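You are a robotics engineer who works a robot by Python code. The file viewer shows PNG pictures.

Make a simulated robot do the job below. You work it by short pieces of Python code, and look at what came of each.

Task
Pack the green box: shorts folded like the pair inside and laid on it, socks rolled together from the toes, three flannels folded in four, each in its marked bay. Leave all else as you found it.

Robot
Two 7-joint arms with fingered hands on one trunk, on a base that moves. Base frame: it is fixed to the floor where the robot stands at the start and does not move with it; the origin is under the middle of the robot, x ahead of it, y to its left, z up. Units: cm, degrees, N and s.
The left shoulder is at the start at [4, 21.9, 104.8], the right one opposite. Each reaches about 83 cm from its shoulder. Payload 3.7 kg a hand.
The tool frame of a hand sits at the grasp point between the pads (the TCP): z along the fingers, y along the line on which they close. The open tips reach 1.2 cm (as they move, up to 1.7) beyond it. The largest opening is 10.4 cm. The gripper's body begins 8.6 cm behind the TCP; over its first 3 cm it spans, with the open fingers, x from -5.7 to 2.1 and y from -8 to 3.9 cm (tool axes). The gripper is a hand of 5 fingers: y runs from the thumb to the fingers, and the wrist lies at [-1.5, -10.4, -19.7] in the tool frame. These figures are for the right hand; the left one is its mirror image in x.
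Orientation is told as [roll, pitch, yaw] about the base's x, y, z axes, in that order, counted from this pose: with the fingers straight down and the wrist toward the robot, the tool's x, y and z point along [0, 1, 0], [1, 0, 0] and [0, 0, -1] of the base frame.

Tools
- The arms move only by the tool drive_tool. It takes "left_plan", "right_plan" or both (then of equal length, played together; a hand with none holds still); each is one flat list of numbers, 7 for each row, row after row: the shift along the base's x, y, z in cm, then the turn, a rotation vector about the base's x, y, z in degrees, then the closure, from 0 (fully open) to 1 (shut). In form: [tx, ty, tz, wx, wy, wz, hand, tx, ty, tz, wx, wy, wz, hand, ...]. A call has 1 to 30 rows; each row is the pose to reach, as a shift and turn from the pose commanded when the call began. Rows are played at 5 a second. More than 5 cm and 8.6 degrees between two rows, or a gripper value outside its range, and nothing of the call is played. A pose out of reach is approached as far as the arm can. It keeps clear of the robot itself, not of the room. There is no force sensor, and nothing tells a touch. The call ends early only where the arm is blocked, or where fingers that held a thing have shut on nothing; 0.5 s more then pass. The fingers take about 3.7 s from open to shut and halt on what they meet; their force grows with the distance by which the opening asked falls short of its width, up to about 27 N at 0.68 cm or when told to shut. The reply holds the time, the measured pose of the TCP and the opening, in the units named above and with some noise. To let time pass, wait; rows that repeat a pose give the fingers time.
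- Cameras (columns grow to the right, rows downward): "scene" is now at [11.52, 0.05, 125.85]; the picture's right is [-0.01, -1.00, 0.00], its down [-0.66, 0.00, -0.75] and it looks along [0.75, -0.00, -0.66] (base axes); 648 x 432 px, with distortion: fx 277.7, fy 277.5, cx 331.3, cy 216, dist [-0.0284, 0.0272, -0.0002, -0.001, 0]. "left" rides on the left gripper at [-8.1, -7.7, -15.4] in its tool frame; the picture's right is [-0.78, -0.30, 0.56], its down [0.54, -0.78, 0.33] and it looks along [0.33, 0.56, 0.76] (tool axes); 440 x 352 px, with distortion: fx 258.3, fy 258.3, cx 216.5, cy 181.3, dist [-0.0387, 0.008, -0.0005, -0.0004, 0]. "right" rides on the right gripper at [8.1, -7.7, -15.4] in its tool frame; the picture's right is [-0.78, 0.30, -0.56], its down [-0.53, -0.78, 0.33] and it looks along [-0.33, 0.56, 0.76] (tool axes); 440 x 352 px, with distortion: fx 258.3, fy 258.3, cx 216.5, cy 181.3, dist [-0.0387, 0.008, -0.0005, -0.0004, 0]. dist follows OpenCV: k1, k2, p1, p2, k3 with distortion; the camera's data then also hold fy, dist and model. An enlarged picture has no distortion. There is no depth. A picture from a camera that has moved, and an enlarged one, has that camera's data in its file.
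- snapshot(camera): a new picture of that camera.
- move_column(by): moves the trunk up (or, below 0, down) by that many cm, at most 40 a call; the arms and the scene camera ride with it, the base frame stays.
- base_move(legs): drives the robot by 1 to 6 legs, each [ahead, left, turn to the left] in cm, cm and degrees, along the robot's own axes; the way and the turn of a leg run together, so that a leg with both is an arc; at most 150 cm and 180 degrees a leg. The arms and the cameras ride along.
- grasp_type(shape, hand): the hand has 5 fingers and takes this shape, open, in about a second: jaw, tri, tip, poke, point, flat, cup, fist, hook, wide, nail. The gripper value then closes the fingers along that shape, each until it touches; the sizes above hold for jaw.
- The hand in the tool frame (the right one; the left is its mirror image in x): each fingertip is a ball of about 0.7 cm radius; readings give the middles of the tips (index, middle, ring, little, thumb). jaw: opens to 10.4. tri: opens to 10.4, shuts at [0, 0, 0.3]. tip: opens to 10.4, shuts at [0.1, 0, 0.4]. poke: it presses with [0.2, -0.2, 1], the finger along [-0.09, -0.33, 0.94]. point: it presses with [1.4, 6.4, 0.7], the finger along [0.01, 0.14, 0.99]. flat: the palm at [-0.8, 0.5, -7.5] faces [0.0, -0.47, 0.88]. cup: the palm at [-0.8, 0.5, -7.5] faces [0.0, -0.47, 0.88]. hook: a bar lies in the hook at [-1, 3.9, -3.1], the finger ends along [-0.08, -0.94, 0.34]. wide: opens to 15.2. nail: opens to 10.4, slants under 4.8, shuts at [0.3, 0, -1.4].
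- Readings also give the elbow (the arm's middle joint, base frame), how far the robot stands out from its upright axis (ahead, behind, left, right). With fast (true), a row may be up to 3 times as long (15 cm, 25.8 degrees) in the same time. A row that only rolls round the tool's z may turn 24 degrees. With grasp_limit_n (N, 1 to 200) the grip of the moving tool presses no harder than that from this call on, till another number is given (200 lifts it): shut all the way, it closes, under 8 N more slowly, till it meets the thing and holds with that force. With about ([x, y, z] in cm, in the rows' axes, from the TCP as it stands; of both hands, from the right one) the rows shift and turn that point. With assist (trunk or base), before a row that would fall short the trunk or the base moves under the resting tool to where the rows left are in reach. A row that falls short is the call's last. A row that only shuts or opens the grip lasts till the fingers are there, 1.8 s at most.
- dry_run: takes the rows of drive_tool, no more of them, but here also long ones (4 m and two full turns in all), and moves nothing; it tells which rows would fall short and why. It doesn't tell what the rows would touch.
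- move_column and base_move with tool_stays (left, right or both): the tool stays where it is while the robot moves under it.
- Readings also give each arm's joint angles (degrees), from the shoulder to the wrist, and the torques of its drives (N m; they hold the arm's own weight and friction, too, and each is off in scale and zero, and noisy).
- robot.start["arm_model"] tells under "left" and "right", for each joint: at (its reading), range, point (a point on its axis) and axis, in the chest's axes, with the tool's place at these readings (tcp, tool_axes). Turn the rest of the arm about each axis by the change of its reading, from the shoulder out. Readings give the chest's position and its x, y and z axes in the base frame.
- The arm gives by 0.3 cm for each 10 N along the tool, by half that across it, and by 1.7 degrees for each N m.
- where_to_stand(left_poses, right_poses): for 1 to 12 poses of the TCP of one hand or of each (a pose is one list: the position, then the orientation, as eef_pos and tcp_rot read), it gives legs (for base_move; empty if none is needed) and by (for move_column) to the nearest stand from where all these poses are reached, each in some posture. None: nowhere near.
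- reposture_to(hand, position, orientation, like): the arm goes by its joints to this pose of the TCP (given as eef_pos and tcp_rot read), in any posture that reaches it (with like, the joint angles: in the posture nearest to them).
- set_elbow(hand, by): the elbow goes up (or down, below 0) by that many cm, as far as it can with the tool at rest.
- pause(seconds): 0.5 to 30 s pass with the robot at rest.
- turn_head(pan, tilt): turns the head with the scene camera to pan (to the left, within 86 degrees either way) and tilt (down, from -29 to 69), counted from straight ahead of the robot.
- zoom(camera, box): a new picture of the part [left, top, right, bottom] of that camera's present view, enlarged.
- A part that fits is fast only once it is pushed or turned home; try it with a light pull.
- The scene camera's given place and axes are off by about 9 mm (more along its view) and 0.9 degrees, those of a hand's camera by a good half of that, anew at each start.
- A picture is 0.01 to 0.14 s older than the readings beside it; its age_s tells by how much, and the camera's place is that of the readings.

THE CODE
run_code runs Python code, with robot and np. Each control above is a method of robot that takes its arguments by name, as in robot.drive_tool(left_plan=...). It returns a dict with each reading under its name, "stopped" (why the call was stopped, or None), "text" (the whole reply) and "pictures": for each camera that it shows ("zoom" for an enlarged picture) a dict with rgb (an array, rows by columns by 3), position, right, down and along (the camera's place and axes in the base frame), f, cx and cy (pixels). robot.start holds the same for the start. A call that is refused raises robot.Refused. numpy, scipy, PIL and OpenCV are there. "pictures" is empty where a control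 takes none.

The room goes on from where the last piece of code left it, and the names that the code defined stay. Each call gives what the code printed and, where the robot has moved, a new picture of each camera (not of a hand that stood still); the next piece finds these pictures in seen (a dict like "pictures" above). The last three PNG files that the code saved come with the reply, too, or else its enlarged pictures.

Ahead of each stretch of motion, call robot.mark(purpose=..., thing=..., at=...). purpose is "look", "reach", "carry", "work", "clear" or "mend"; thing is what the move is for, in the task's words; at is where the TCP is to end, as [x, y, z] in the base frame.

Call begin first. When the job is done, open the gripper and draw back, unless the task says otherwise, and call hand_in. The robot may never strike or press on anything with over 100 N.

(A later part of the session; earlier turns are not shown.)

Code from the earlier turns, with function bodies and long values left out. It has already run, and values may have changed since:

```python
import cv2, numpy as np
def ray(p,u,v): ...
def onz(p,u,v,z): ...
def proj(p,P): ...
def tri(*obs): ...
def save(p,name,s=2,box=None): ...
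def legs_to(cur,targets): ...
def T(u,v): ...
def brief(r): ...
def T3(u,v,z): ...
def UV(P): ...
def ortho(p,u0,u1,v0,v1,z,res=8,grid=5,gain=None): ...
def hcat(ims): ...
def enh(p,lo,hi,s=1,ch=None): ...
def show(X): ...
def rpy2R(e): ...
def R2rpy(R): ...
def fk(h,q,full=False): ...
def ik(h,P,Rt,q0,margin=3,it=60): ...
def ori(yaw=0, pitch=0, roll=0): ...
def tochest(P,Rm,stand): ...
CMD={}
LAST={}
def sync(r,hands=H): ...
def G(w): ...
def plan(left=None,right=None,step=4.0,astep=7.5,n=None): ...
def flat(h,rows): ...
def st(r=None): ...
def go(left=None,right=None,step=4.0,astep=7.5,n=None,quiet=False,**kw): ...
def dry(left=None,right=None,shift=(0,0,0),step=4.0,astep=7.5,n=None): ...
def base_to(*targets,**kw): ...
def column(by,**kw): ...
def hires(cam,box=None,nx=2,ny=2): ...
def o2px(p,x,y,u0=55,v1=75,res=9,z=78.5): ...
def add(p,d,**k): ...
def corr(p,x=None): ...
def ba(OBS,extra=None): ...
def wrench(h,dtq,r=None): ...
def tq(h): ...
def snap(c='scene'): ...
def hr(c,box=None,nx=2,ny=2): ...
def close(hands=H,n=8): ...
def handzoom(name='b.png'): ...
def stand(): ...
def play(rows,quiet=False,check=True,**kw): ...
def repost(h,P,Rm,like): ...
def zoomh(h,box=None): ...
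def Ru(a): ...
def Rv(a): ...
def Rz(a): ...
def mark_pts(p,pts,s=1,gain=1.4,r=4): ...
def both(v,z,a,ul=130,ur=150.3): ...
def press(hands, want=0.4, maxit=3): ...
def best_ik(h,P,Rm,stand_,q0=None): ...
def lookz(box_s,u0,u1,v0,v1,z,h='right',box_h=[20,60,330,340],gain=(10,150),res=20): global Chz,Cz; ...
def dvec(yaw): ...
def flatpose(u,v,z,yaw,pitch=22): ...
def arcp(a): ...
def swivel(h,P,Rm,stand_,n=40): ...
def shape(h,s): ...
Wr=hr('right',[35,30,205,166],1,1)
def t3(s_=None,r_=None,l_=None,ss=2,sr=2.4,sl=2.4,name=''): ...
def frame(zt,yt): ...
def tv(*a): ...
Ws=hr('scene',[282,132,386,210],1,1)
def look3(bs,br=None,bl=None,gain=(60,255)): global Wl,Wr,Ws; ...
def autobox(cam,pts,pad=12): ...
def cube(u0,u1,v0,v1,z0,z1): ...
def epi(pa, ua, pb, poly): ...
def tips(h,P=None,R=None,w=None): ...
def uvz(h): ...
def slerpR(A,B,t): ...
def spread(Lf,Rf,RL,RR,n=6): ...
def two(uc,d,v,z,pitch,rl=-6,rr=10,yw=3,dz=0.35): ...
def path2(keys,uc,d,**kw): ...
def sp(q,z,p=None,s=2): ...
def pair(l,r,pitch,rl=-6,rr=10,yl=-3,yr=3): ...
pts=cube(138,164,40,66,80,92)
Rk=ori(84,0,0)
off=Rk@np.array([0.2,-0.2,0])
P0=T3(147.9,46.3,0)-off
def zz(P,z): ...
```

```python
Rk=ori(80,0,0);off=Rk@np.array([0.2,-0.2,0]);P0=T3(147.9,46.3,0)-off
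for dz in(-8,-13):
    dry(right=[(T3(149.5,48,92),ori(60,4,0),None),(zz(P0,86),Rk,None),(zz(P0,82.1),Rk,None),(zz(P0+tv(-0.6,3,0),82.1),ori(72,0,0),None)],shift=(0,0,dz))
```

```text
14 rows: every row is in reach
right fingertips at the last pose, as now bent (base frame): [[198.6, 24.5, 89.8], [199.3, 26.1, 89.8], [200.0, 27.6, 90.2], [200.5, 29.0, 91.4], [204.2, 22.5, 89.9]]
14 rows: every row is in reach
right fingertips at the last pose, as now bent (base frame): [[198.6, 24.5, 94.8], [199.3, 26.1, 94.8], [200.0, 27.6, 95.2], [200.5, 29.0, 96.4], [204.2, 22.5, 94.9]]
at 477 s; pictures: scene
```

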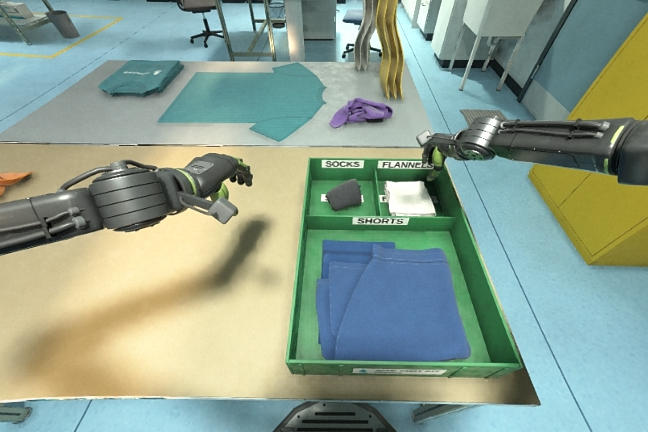

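```python
robot.mark(purpose='mend',thing='white flannel, loose inner corner',at=list(zz(P0,82.3)))
shape('right','poke')
go(right=[(zz(P0+tv(0,0.5,0),95),Rk,0.0)],astep=8.4,quiet=True)
column(-8);st()
print(LAST['right_fingertips'])
look3(autobox('scene',pts),[40,120,340,352],None,gain=(10,230))
```

```text
t=482.7 stop=None base=[129.86 -15.8 ] hd=1.0 zc=115.5
 left uvz=[109.88  32.21  96.3 ] err=[0. 0. 0.] a=0.0 w=4.84 q=[ 81  67 -89 131  31 -55  68] tq=[11.29  0.55  5.89  0.9  -0.94  0.46  0.01] el=[ 79   1 113]
 right uvz=[147.64  46.98  87.19] err=[0. 0. 0.] a=0.0 w=0.00 q=[ 82  26 -91  39 125 -69 -76] tq=[22.51  0.47  4.12 -0.62  0.74  0.14 -0.03] el=[163  18 111]
[[0.38, 0.13, 0.36], [-0.93, -0.44, -4.75], [-2.46, -0.71, -5.47], [-3.7, -0.99, -6.21], [0.65, -0.3, -4.05]]
at 483 s; pictures: scene, right, left, a.png, b.png
```

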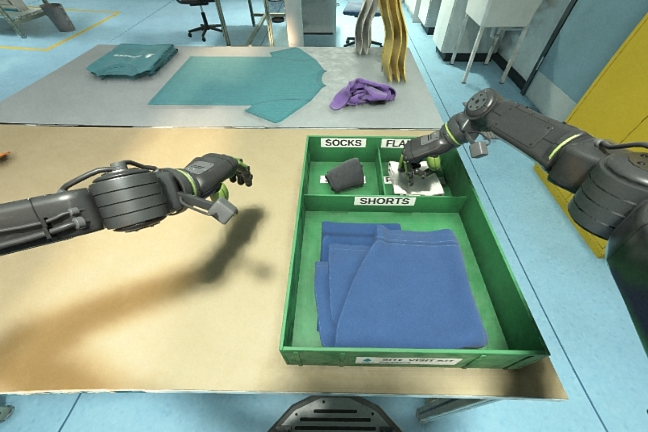

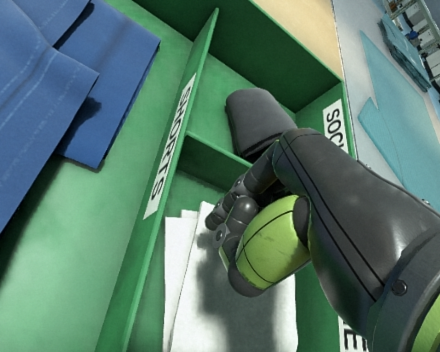

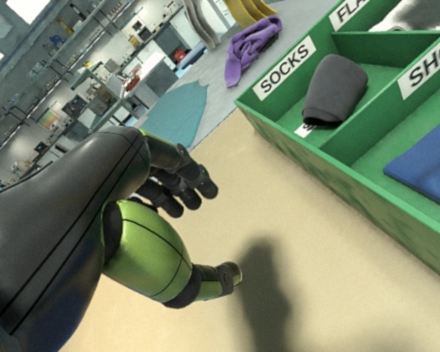

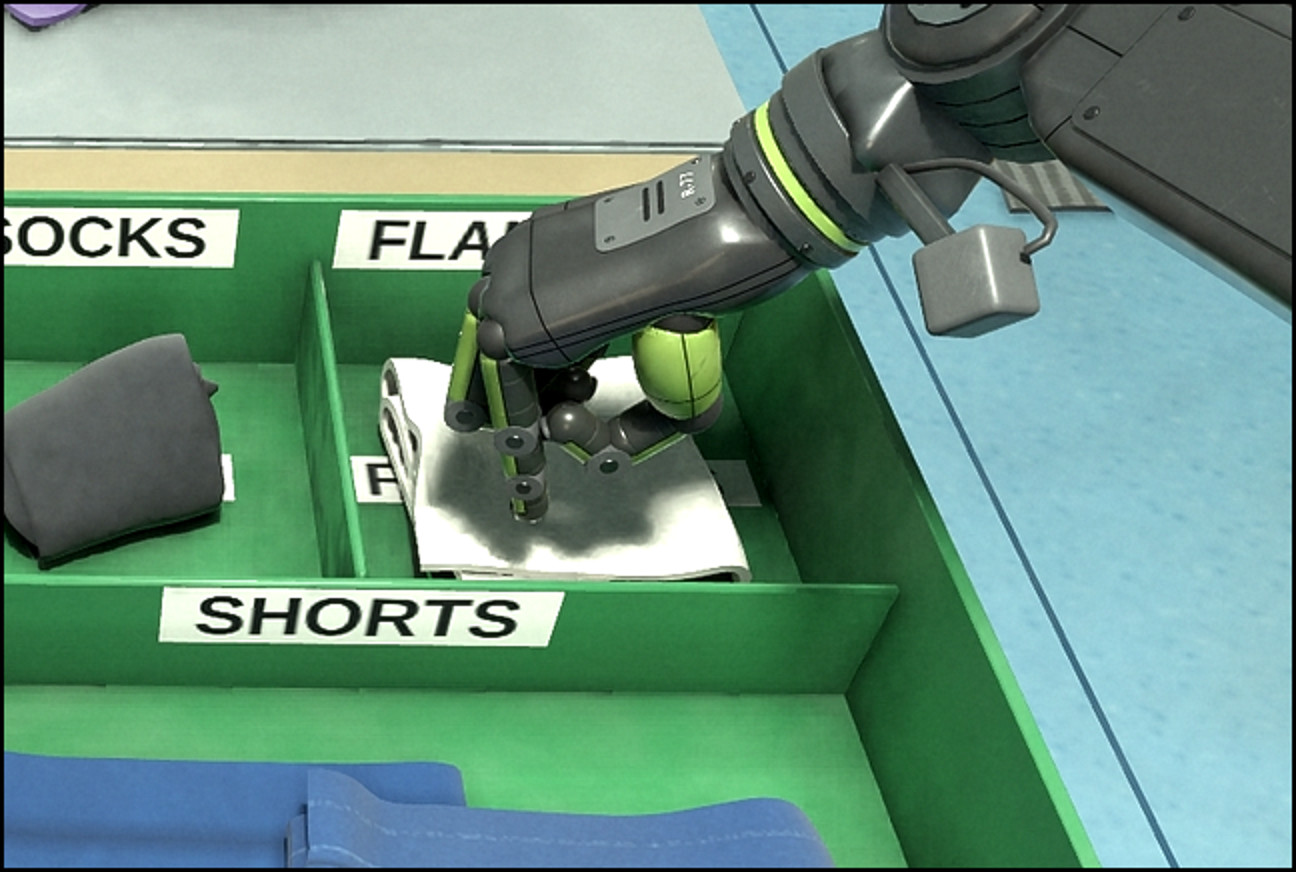

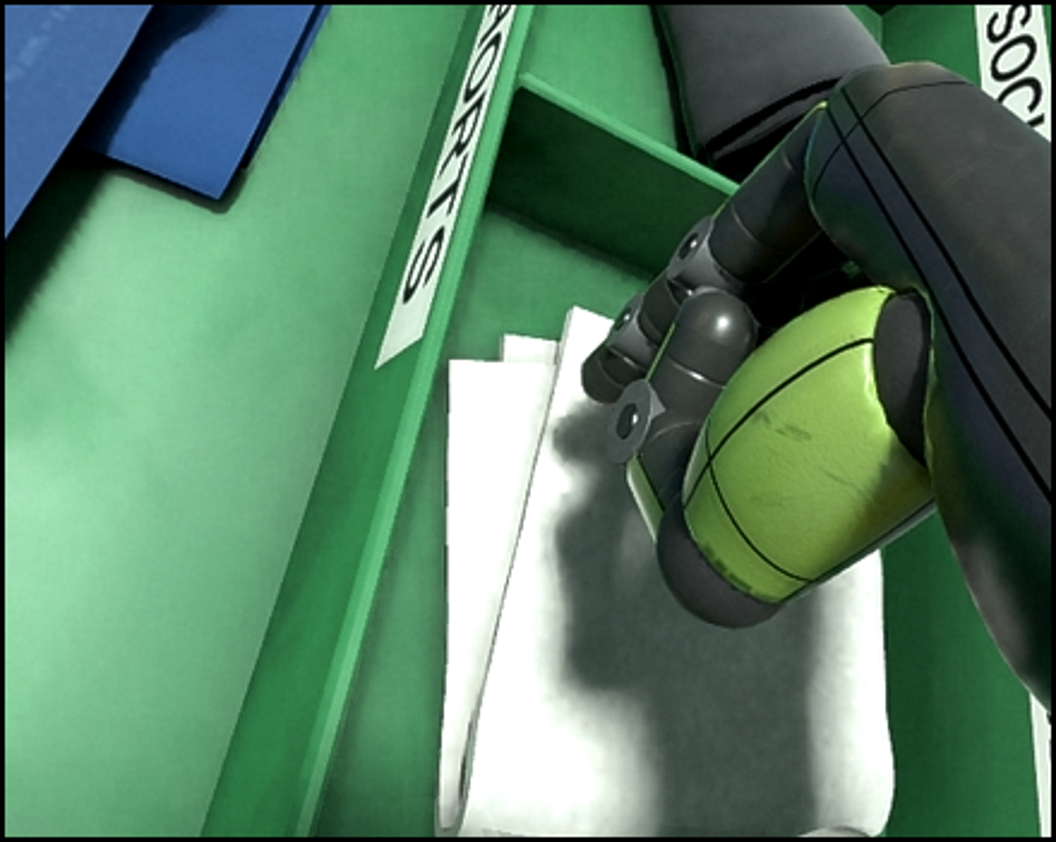

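```python
for n,q,z in [('T',(575,308),82.5),('2',(504,336),81.8),('3',(449,360),81.9),('hem',(447,500),82),('div in',(430,400),86.6),('div in',(370,630),86.6),('div foot',(485,205),80.9)]: print(n,sp(q,z,Wr,2.4))
ft=np.array(LAST['right_fingertips']);print([np.r_[UV(x),x[2]] for x in np.array(LAST['right_eef_pos'])+ft@CMD['right'][1].T])
t3((608,465),(628,420),name='thumb joint')
```

```text
T [143.75  48.09]
2 [145.1   46.43]
3 [146.38  45.02]
hem [149.86  45.92]
div in [149.06  43.22]
div in [153.32  43.32]
div foot [140.92  45.14]
[array([147.44,  46.63,  86.83]), array([148.24,  47.82,  91.94]), array([148.77,  49.28,  92.66]), array([149.26,  50.45,  93.4 ]), array([147.83,  46.28,  91.24])]
thumb joint [149.67  45.14  90.9 ] [0.08, 0.08]
at 483 s; pictures: none, as the robot has not moved
```

```python
P1=CMD['right'][0]+tv(0.05,-0.5,0)
go(right=[(zz(P1,84),None,None),(zz(P1,82.25),None,None)],step=[2,1],quiet=True)
press(['right'],0.2,maxit=2)
z1=CMD['right'][0][2]
go(right=[(zz(P1+tv(-0.5,1.7,0),z1),None,None)],n=[4])
look3(autobox('scene',pts),[40,120,340,352],None,gain=(10,255))
for n,q,z in [('T',(575,308),82.5)]: pass
ortho(Wr,140,163,42,58,82.0,res=36,gain=(40,255)).save('a.png')
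```

```text
press {'right': (82.16, np.float64(0.36))}
t=486.2 stop=None base=[129.86 -15.8 ] hd=1.0 zc=115.5
 left uvz=[109.87  32.2   96.2 ] err=[-0.02 -0.01 -0.1 ] a=0.1 w=4.84 q=[ 81  67 -89 131  31 -55  68] tq=[11.66  0.74  6.46  1.33 -0.86  0.48 -0.02] el=[ 79   1 113]
 right uvz=[147.12  48.25  82.08] err=[-0.06  0.06  0.28] a=0.3 w=0.00 q=[ 77  13 -87  13 125 -73 -89] tq=[19.54  0.67  0.72 -0.2   0.04  0.42 -0.11] el=[156  19 108]
at 486 s; pictures: scene, right, b.png, a.png
```

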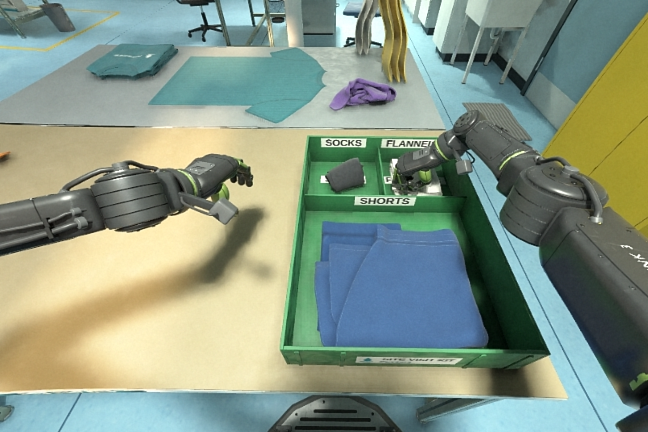

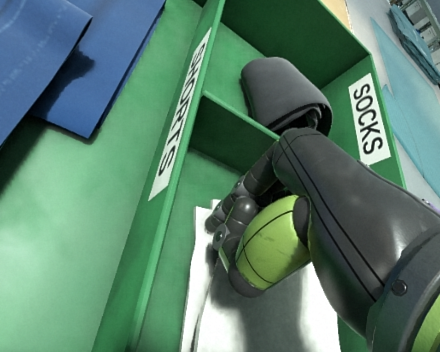

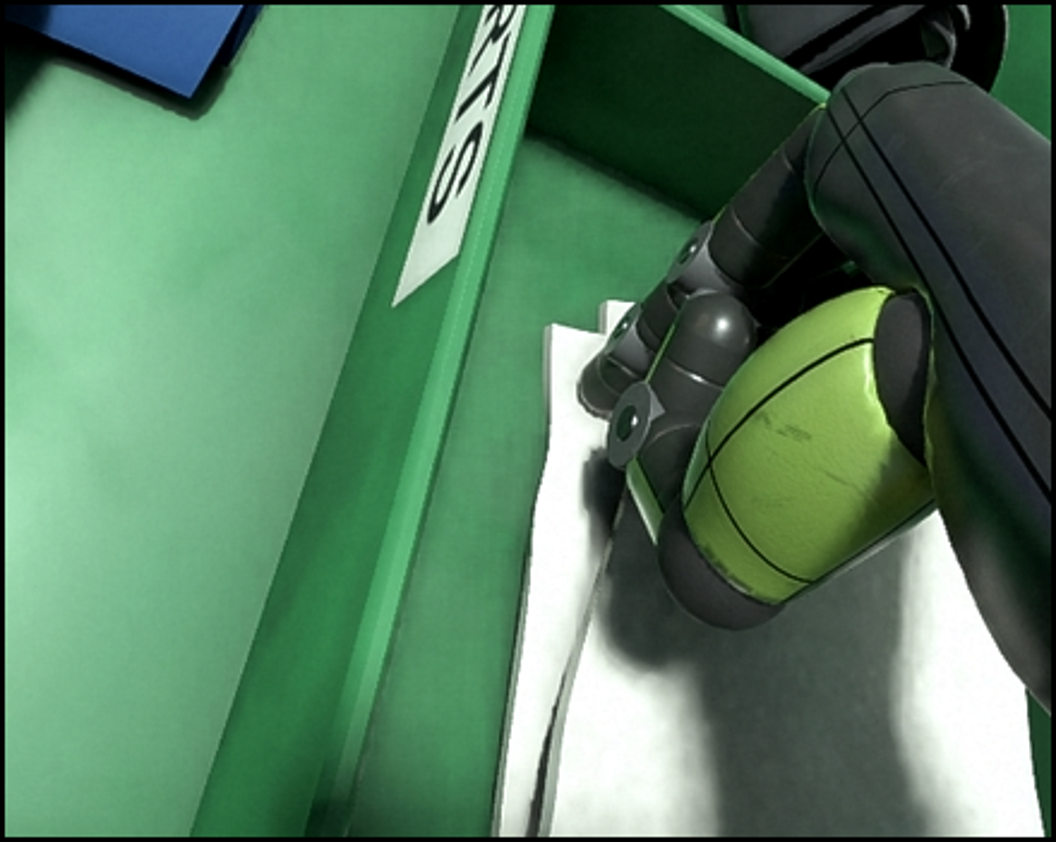

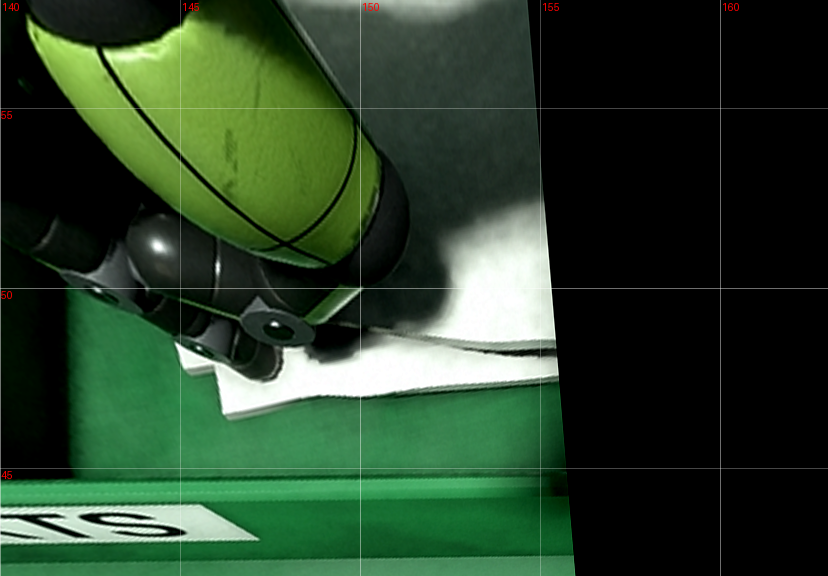

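```python
go(right=[(zz(P1+tv(-0.9,3.7,0),z1+0.1),ori(66,0,0),None)],n=[5],quiet=True)
robot.mark(purpose='clear',thing='white flannel in the flannels bay',at=list(T3(151,48,95)))
go(right=[(zz(P1+tv(-0.8,3.3,0),86),None,None),(T3(152,48,95),ori(35,8,0),None)],step=[1.5,3])
look3(autobox('scene',pts),[40,120,340,352],None,gain=(10,255))
hcat([ortho(Wr,140,163,42,65,82.2,res=26,gain=(10,255)),ortho(Ws,140,163,42,65,82.2,res=26,gain=(60,255))]).save('c.png')
```

```text
t=489.7 stop=None base=[129.86 -15.8 ] hd=1.0 zc=115.3
 left uvz=[109.96  32.23  96.18] err=[ 0.08  0.02 -0.12] a=0.0 w=4.84 q=[ 81  67 -89 131  32 -55  68] tq=[11.62  0.09  6.43  0.82 -0.8   0.39 -0.06] el=[ 79   1 113]
 right uvz=[151.97  48.04  94.96] err=[-0.03  0.04 -0.04] a=0.5 w=0.00 q=[  98   47 -107   78  104  -35   -8] tq=[18.84 -0.92  6.39 -2.07  0.15  0.68 -0.05] el=[173  12 118]
at 490 s; pictures: scene, right, a.png, b.png, c.png
```

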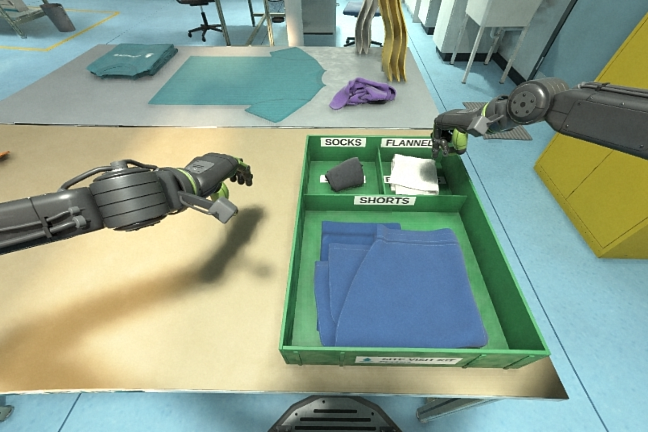

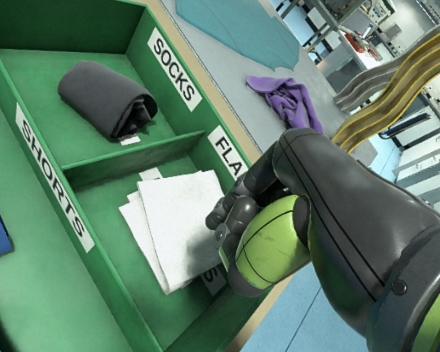

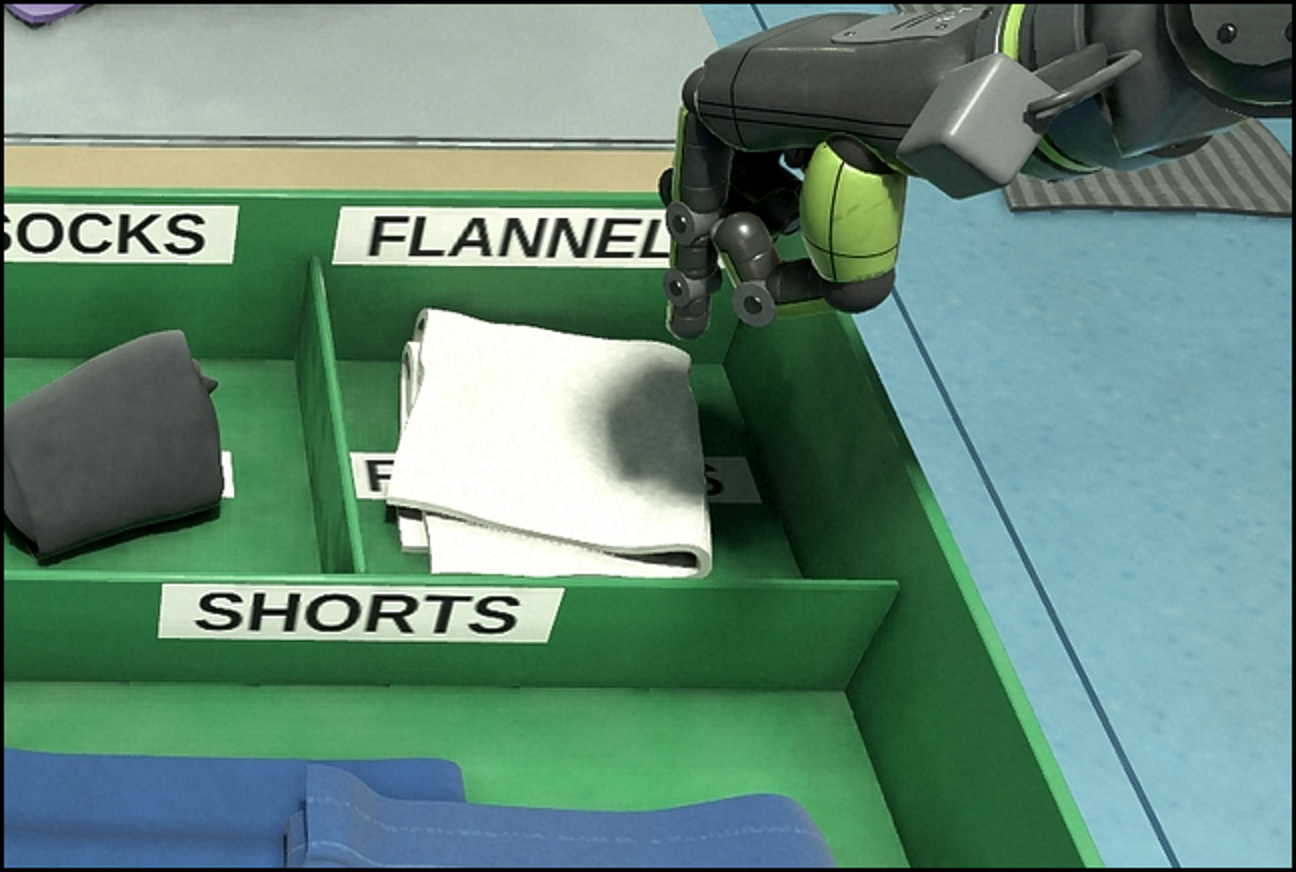

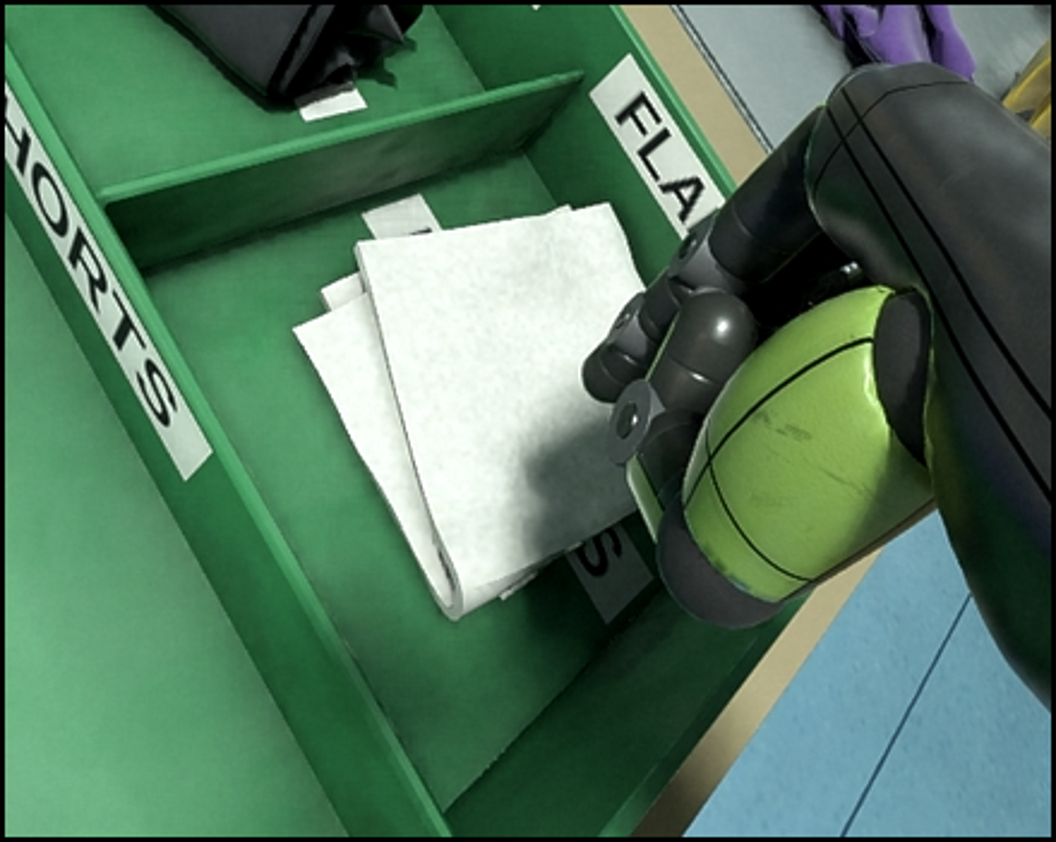

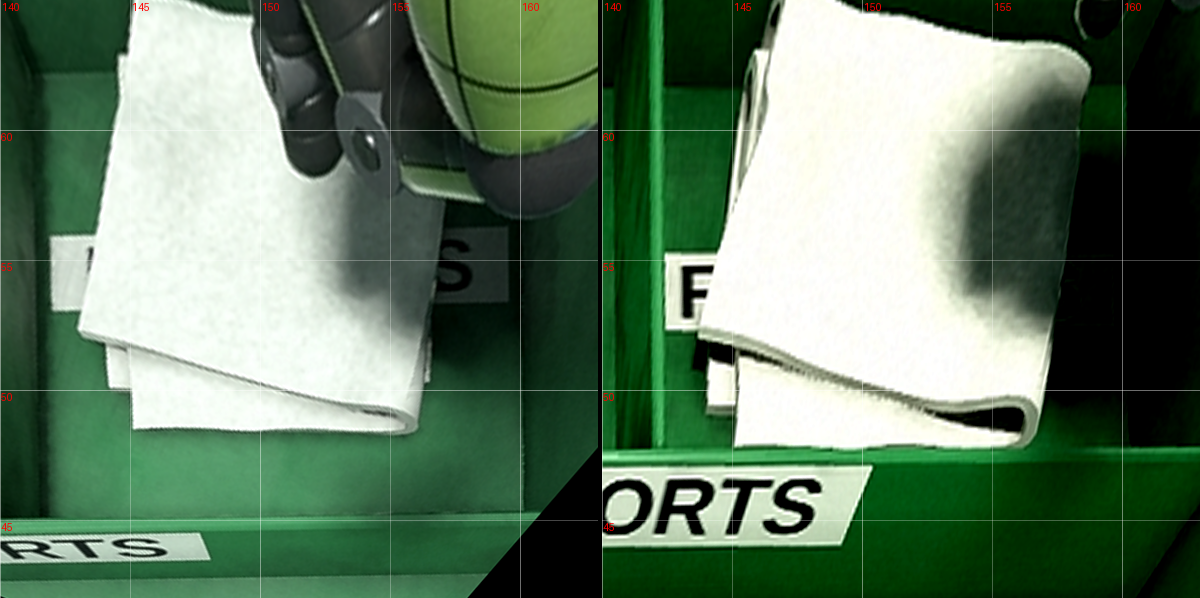

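```python
t3((430,310),(610,204),name='far left fold');t3((388,497),(357,243),name='T');t3((432,572),(293,329),name='inner top');t3((402,548),(321,290),name='inner bottom');t3((408,343),(570,207),name='inner fold')
t3((706,550),(462,590),name='first fold corner top')
```

```text
far left fold [146.12  61.45  85.46] [0.2, 0.2]
T [143.47  51.53  83.17] [0.17, 0.17]
inner top [145.18  48.66  81.63] [0.21, 0.21]
inner bottom [144.18  50.4   81.33] [0.23, 0.23]
inner fold [145.28  60.77  84.09] [0.17, 0.17]
first fold corner top [155.57  48.15  83.75] [0.48, 0.48]
at 490 s; pictures: none, as the robot has not moved
```

```python
robot.mark(purpose='mend',thing='white flannel, draw it off the wall',at=list(T3(146.2,50.8,83.4)))
Rk=ori(20,4,0)
go(right=[(T3(146.5,54,88),Rk,None),(T3(145.4,54.2,83.6),None,None)],step=[3.5,1.5],quiet=True)
print(LAST['right_eef_pos'][2]-CMD['right'][0][2])
go(right=[(T3(145.4,54.1,83.3),None,None),(T3(146.3,50.8,83.3),None,None)],n=[1,5])
robot.mark(purpose='clear',thing='white flannel in the flannels bay',at=list(T3(152,47,96)))
go(right=[(T3(146.5,50.8,87),None,None),(T3(152,47,96),ori(15,10,0),None)],step=[2,3.5])
look3(autobox('scene',pts),[40,120,340,352],None,gain=(10,255))
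hcat([ortho(Wr,140,163,42,65,82.2,res=26,gain=(10,255)),ortho(Ws,140,163,42,65,82.2,res=26,gain=(60,255))]).save('c.png')
```

```text
-0.03999999999999204
t=493.6 stop=None base=[129.86 -15.8 ] hd=1.0 zc=115.4
 left uvz=[109.91  32.22  96.17] err=[ 0.03  0.   -0.13] a=0.1 w=4.84 q=[ 81  67 -89 131  31 -55  68] tq=[11.93  0.06  6.41  0.94 -0.85  0.38 -0.03] el=[ 79   1 113]
 right uvz=[146.28  50.82  83.32] err=[-0.02  0.02  0.02] a=0.2 w=0.00 q=[  92   29 -122   67   81  -24   34] tq=[20.46  0.73  4.46 -2.12 -0.06  0.37 -0.05] el=[165  17 116]
t=495.4 stop=None base=[129.86 -15.8 ] hd=1.0 zc=115.3
 left uvz=[109.94  32.25  96.15] err=[ 0.06  0.04 -0.15] a=0.1 w=4.84 q=[ 81  67 -89 131  32 -55  68] tq=[12.07  0.58  6.59  1.21 -0.85  0.38 -0.04] el=[ 79   1 113]
 right uvz=[151.97  47.02  95.95] err=[-0.03  0.02 -0.05] a=0.3 w=0.00 q=[ 111   46 -124   91   71  -32   47] tq=[18.84 -1.26  5.92 -2.23 -0.5   0.46  0.01] el=[173  11 122]
at 495 s; pictures: scene, right, a.png, b.png, c.png
```

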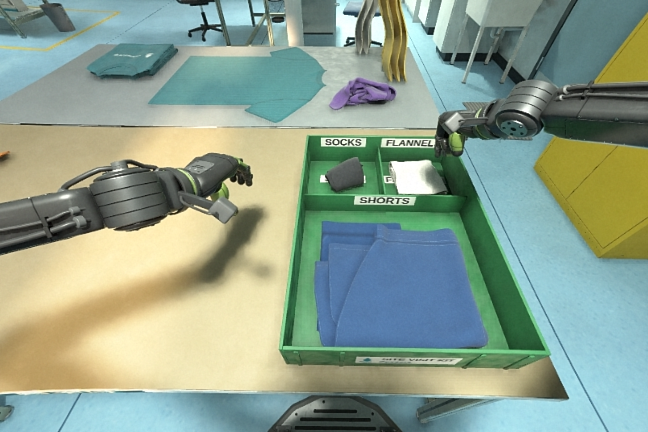

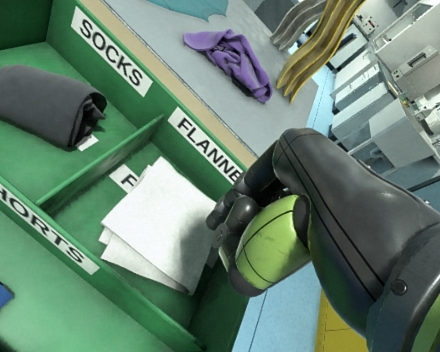

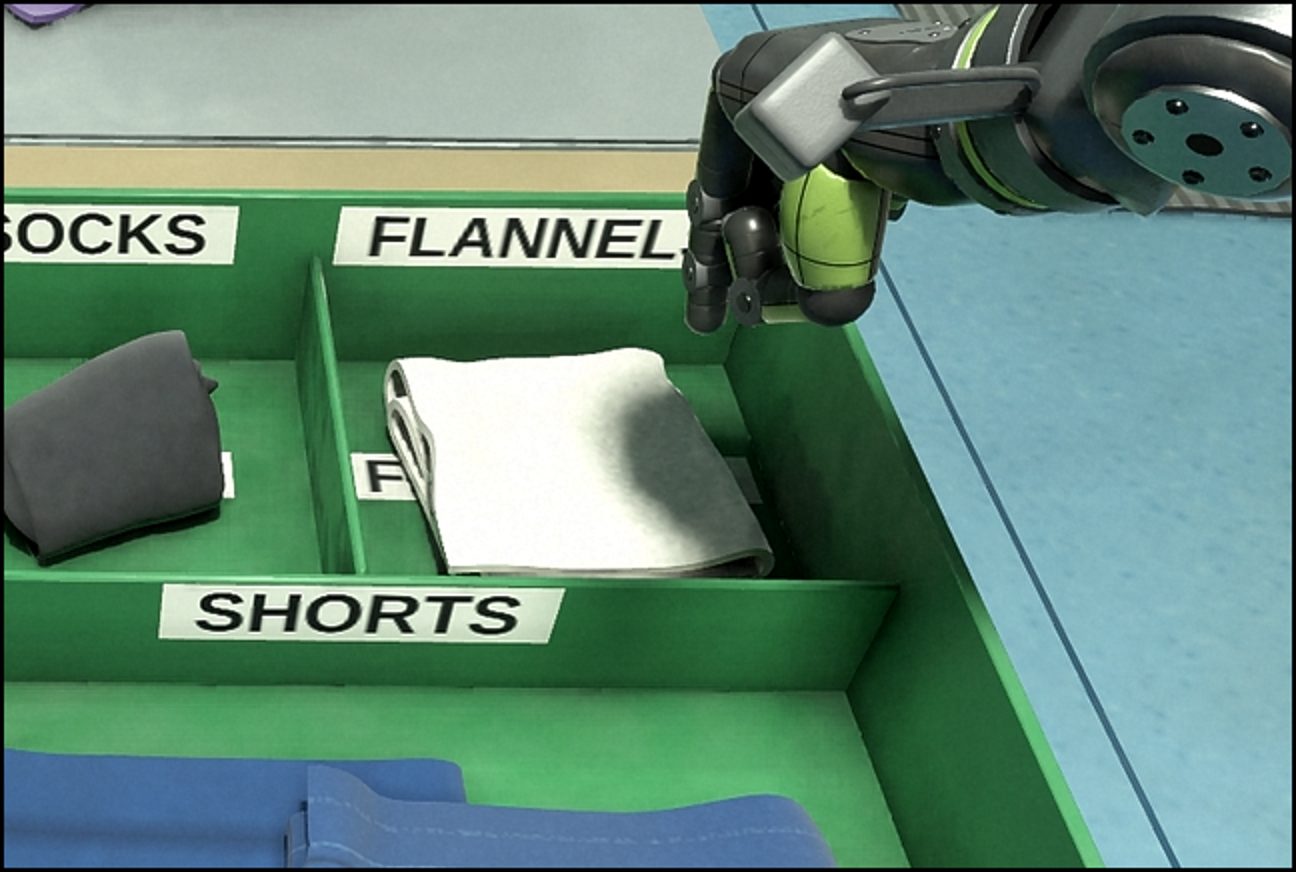

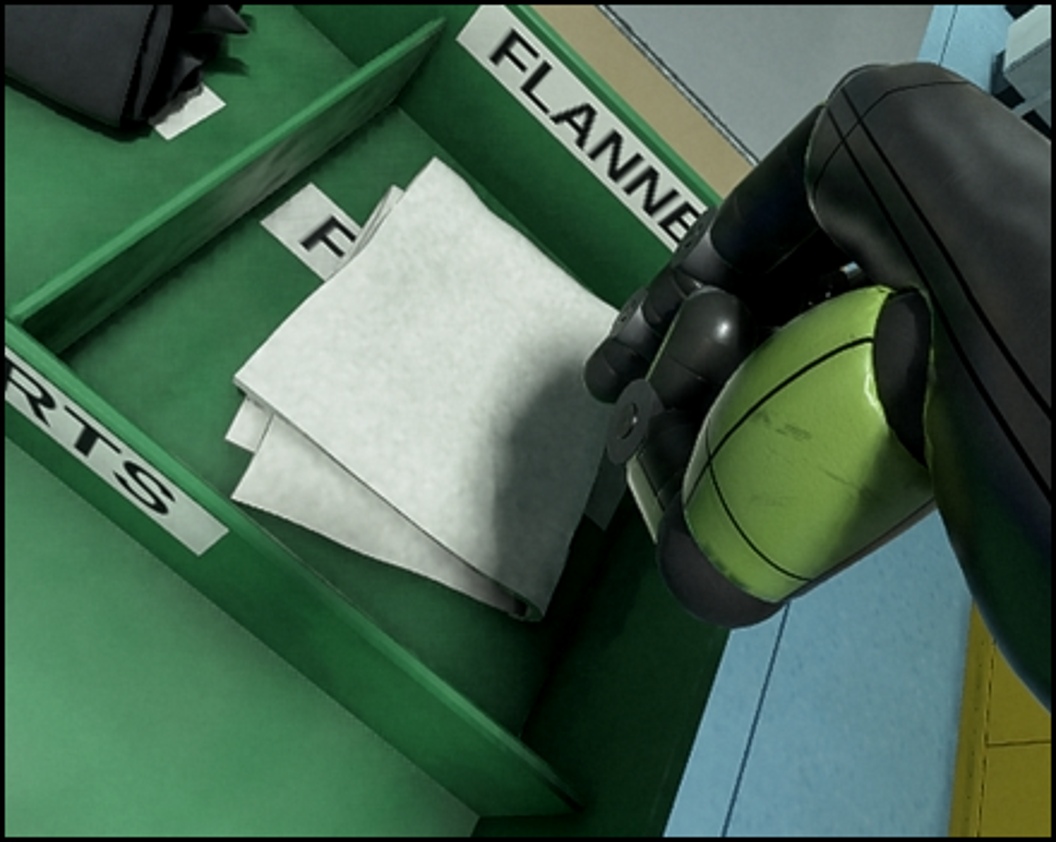

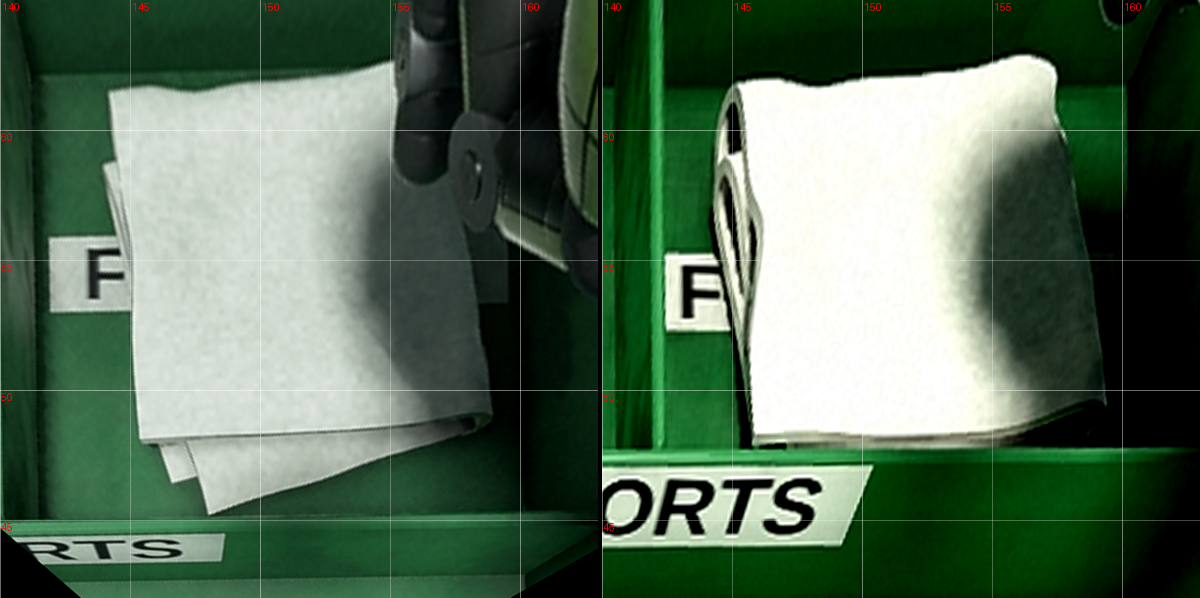

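```python
robot.mark(purpose='reach',thing='red flannel',at=list(T3(26,18,90)))
column(8);shape('right','jaw')
go(left=[(T3(108,37,106),ori(-15,15,0),G(5))],right=[(T3(150,36,104),ori(20,15,0),G(5))],quiet=True)
base_to((120,-23,0),(44,-26,0));st()
pts=cube(0,30,5,33,80,86)
look3(autobox('scene',pts,6),None,[0,0,440,352],gain=(10,230))
```

```text
t=504.8 stop=None base=[ 44.46 -26.66] hd=0.3 zc=123.3
 left uvz=[ 23.25  26.57 106.16] err=[0. 0. 0.] a=0.0 w=4.84 q=[ 88  63 -89 118  50 -51  52] tq=[13.31  0.32  6.8   0.43 -0.63  0.59 -0.06] el=[ -5  -7 123]
 right uvz=[ 65.3   25.12 104.15] err=[0. 0. 0.] a=0.0 w=4.91 q=[ 111   63 -121  121   44  -39   65] tq=[13.84 -2.85  5.94 -0.64 -0.79  0.34 -0.02] el=[ 94  -7 128]
at 505 s; pictures: scene, right, left, a.png, c.png
```

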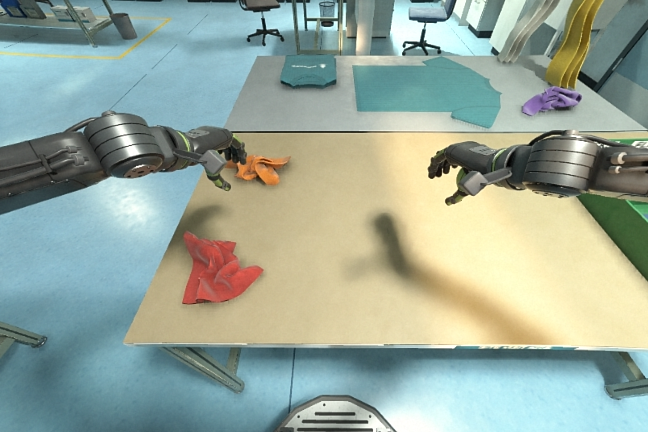

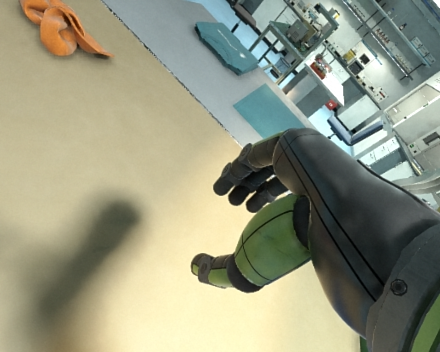

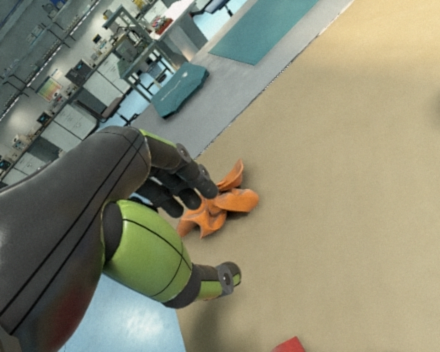

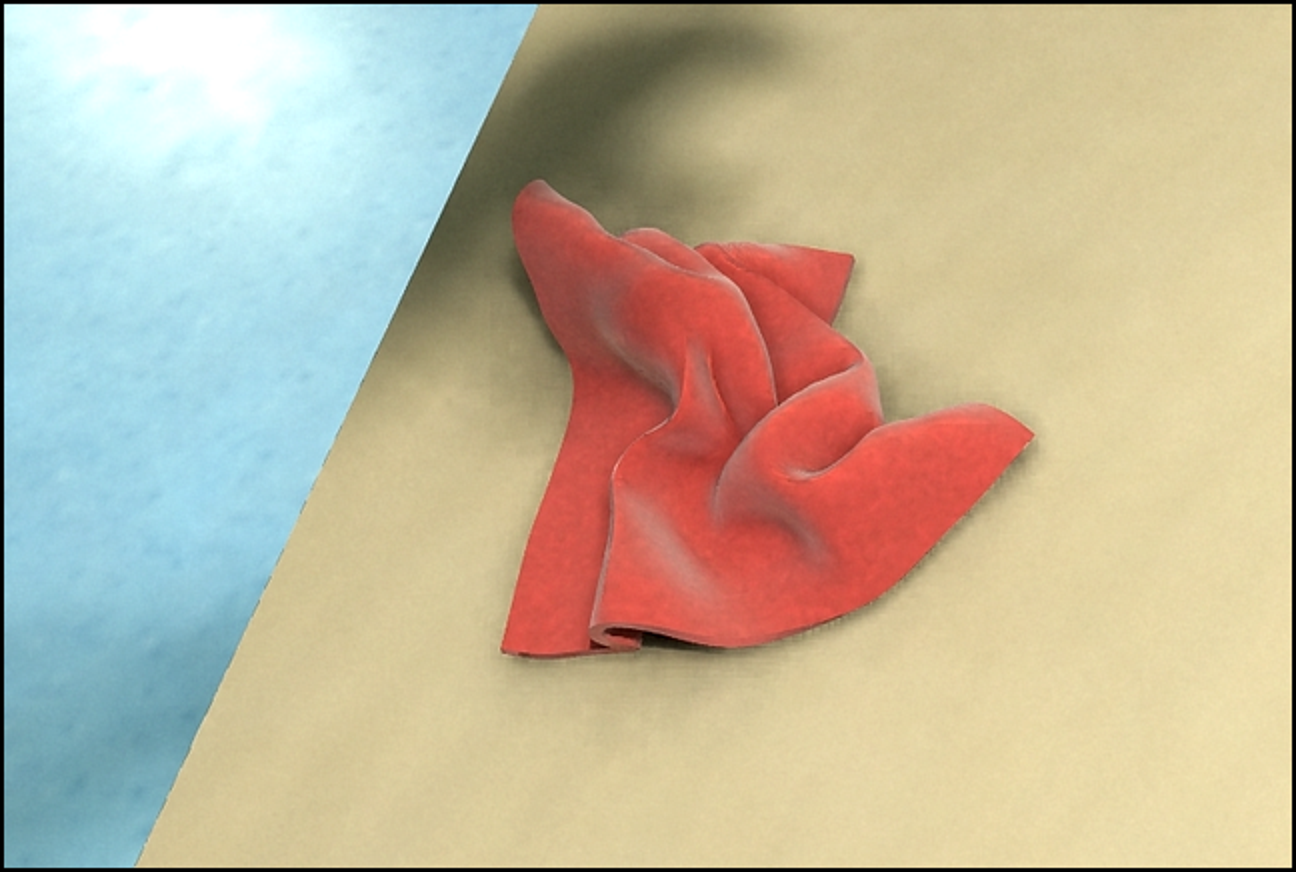

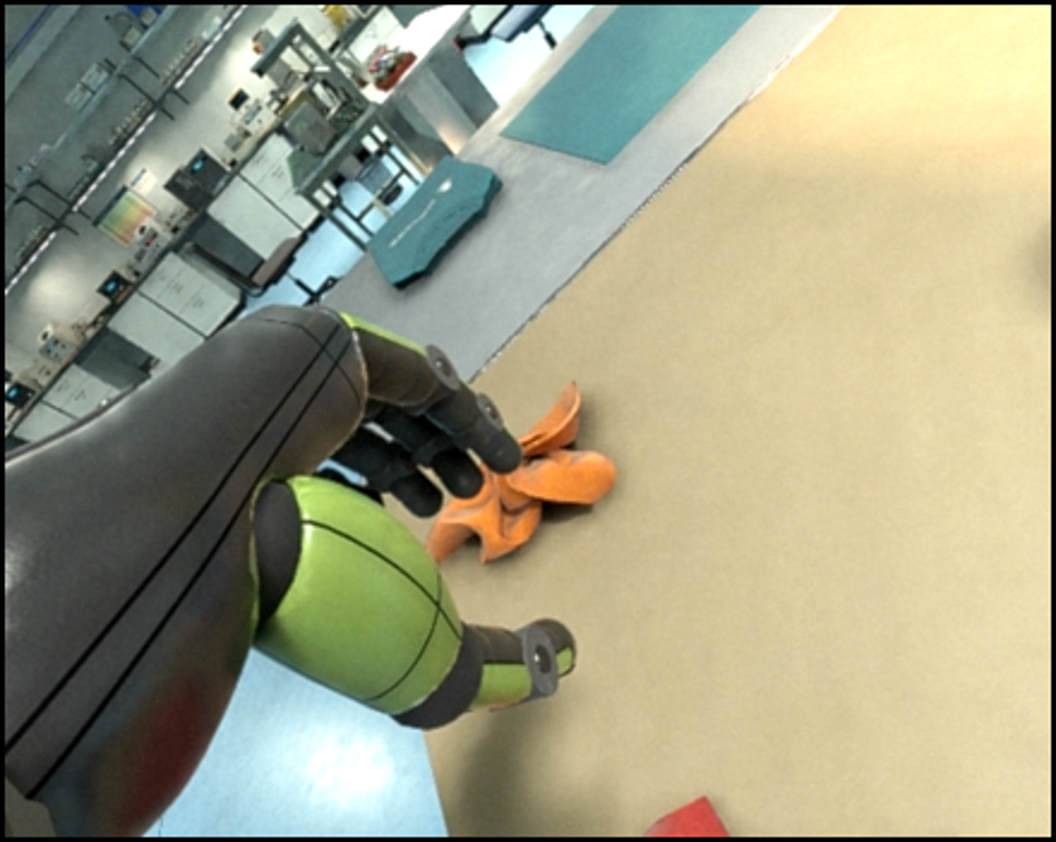

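```python
ortho(Ws,-2,32,-2,34,80.8,res=26,gain=(10,230)).save('a.png')
t3((853,256),None,(706,797),name='P3')
print(sp((502,652),80.8),sp((1033,434),80.8),sp((592,632),82),sp((640,648),81),sp((740,645),80.8),sp((870,603),80.8),sp((985,405),82.3))
S=hr('scene',[100,300,420,380],2,1);ortho(S,-2,62,-6,10,80.3,res=18).save('b.png')
```

```text
P3 [17.16 26.86 81.51] [0.08, 0.08]
[8.32 9.92] [26.03 18.98] [11.96 10.19] [13.38 10.04] [16.88 10.27] [21.23 11.93] [24.38 19.39]
at 505 s; pictures: a.png, b.png
```

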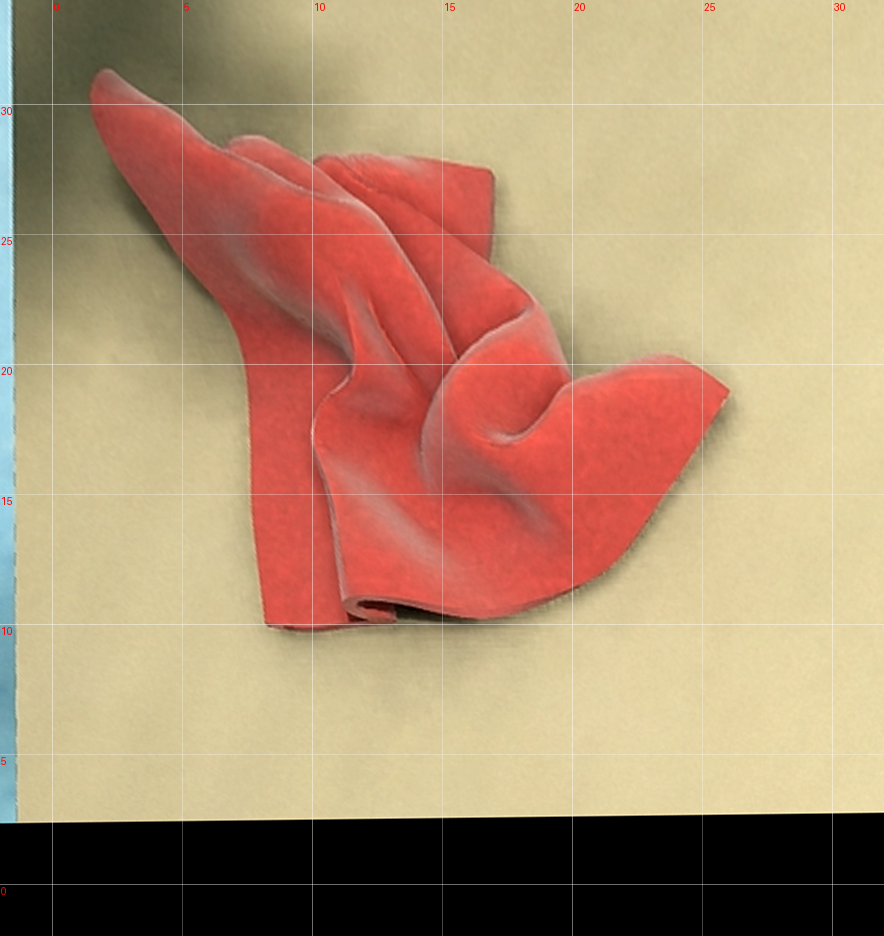

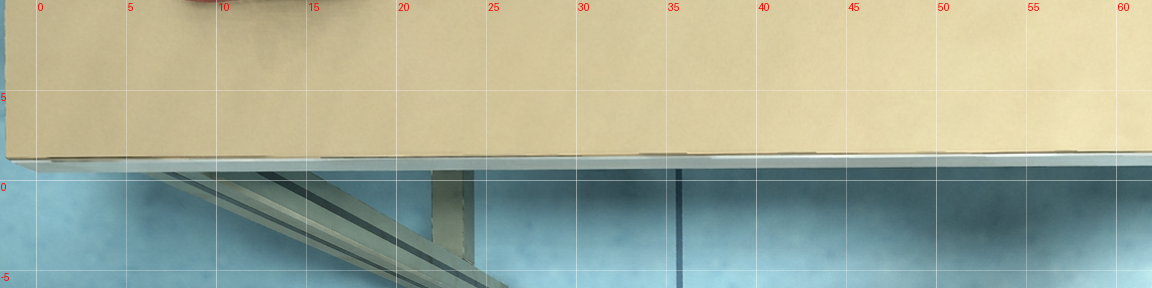

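```python
robot.mark(purpose='reach',thing='red flannel, its two near corners',at=list(T3(20,17,82)))
base_to((32,-41,0))
KL=[(T3(8.5,13,90),ori(-27,2,0),G(0.8))];KR=[(T3(23,16,90),ori(47,2,0),G(0.8))]
dry(KL+[(T3(9.3,14.3,81.8),ori(-27,0,0),None),(T3(22.5,1.6,81.8),None,None),(T3(24,-0.5,81),ori(0,55,-15),None)],KR+[(T3(19.9,17.1,81.4),ori(47,0,0),None),(T3(41.2,1.3,81.4),ori(5,0,0),None),(T3(43,-0.5,81),ori(0,55,15),None)])
go(KL,KR,n=[10])
pts=cube(0,30,5,33,80,86)
look3(autobox('scene',pts,6),[40,120,340,352],[100,120,400,352],gain=(10,230))
```

```text
27 rows: every row is in reach
left fingertips at the last pose, as now bent (base frame): [[73.9, -7.4, 83.5], [72.3, -6.8, 83.2], [70.7, -6.4, 83.1], [68.8, -6.7, 83.9], [72.8, -10.9, 78.1]]
right fingertips at the last pose, as now bent (base frame): [[91.3, -9.7, 83.4], [93.0, -9.6, 83.2], [94.6, -9.7, 83.2], [96.4, -10.5, 83.8], [91.4, -13.4, 78.1]]
t=509.7 stop=None base=[ 32.12 -40.79] hd=0.2 zc=123.3
 left uvz=[ 8.52 13.03 89.95] err=[ 0.02  0.03 -0.05] a=0.1 w=0.82 q=[  78   57 -100   97   63  -35   27] tq=[15.35  0.53  6.68  0.53 -0.1   0.77 -0.11] el=[-15 -18 119]
 right uvz=[22.94 16.03 89.95] err=[-0.06  0.03 -0.05] a=0.3 w=0.86 q=[  88    5 -114   68   78  -30   28] tq=[21.52  0.12  5.2  -1.9  -0.27  0.5   0.06] el=[ 55  -5 121]
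at 510 s; pictures: scene, right, left, a.png, b.png, c.png
```

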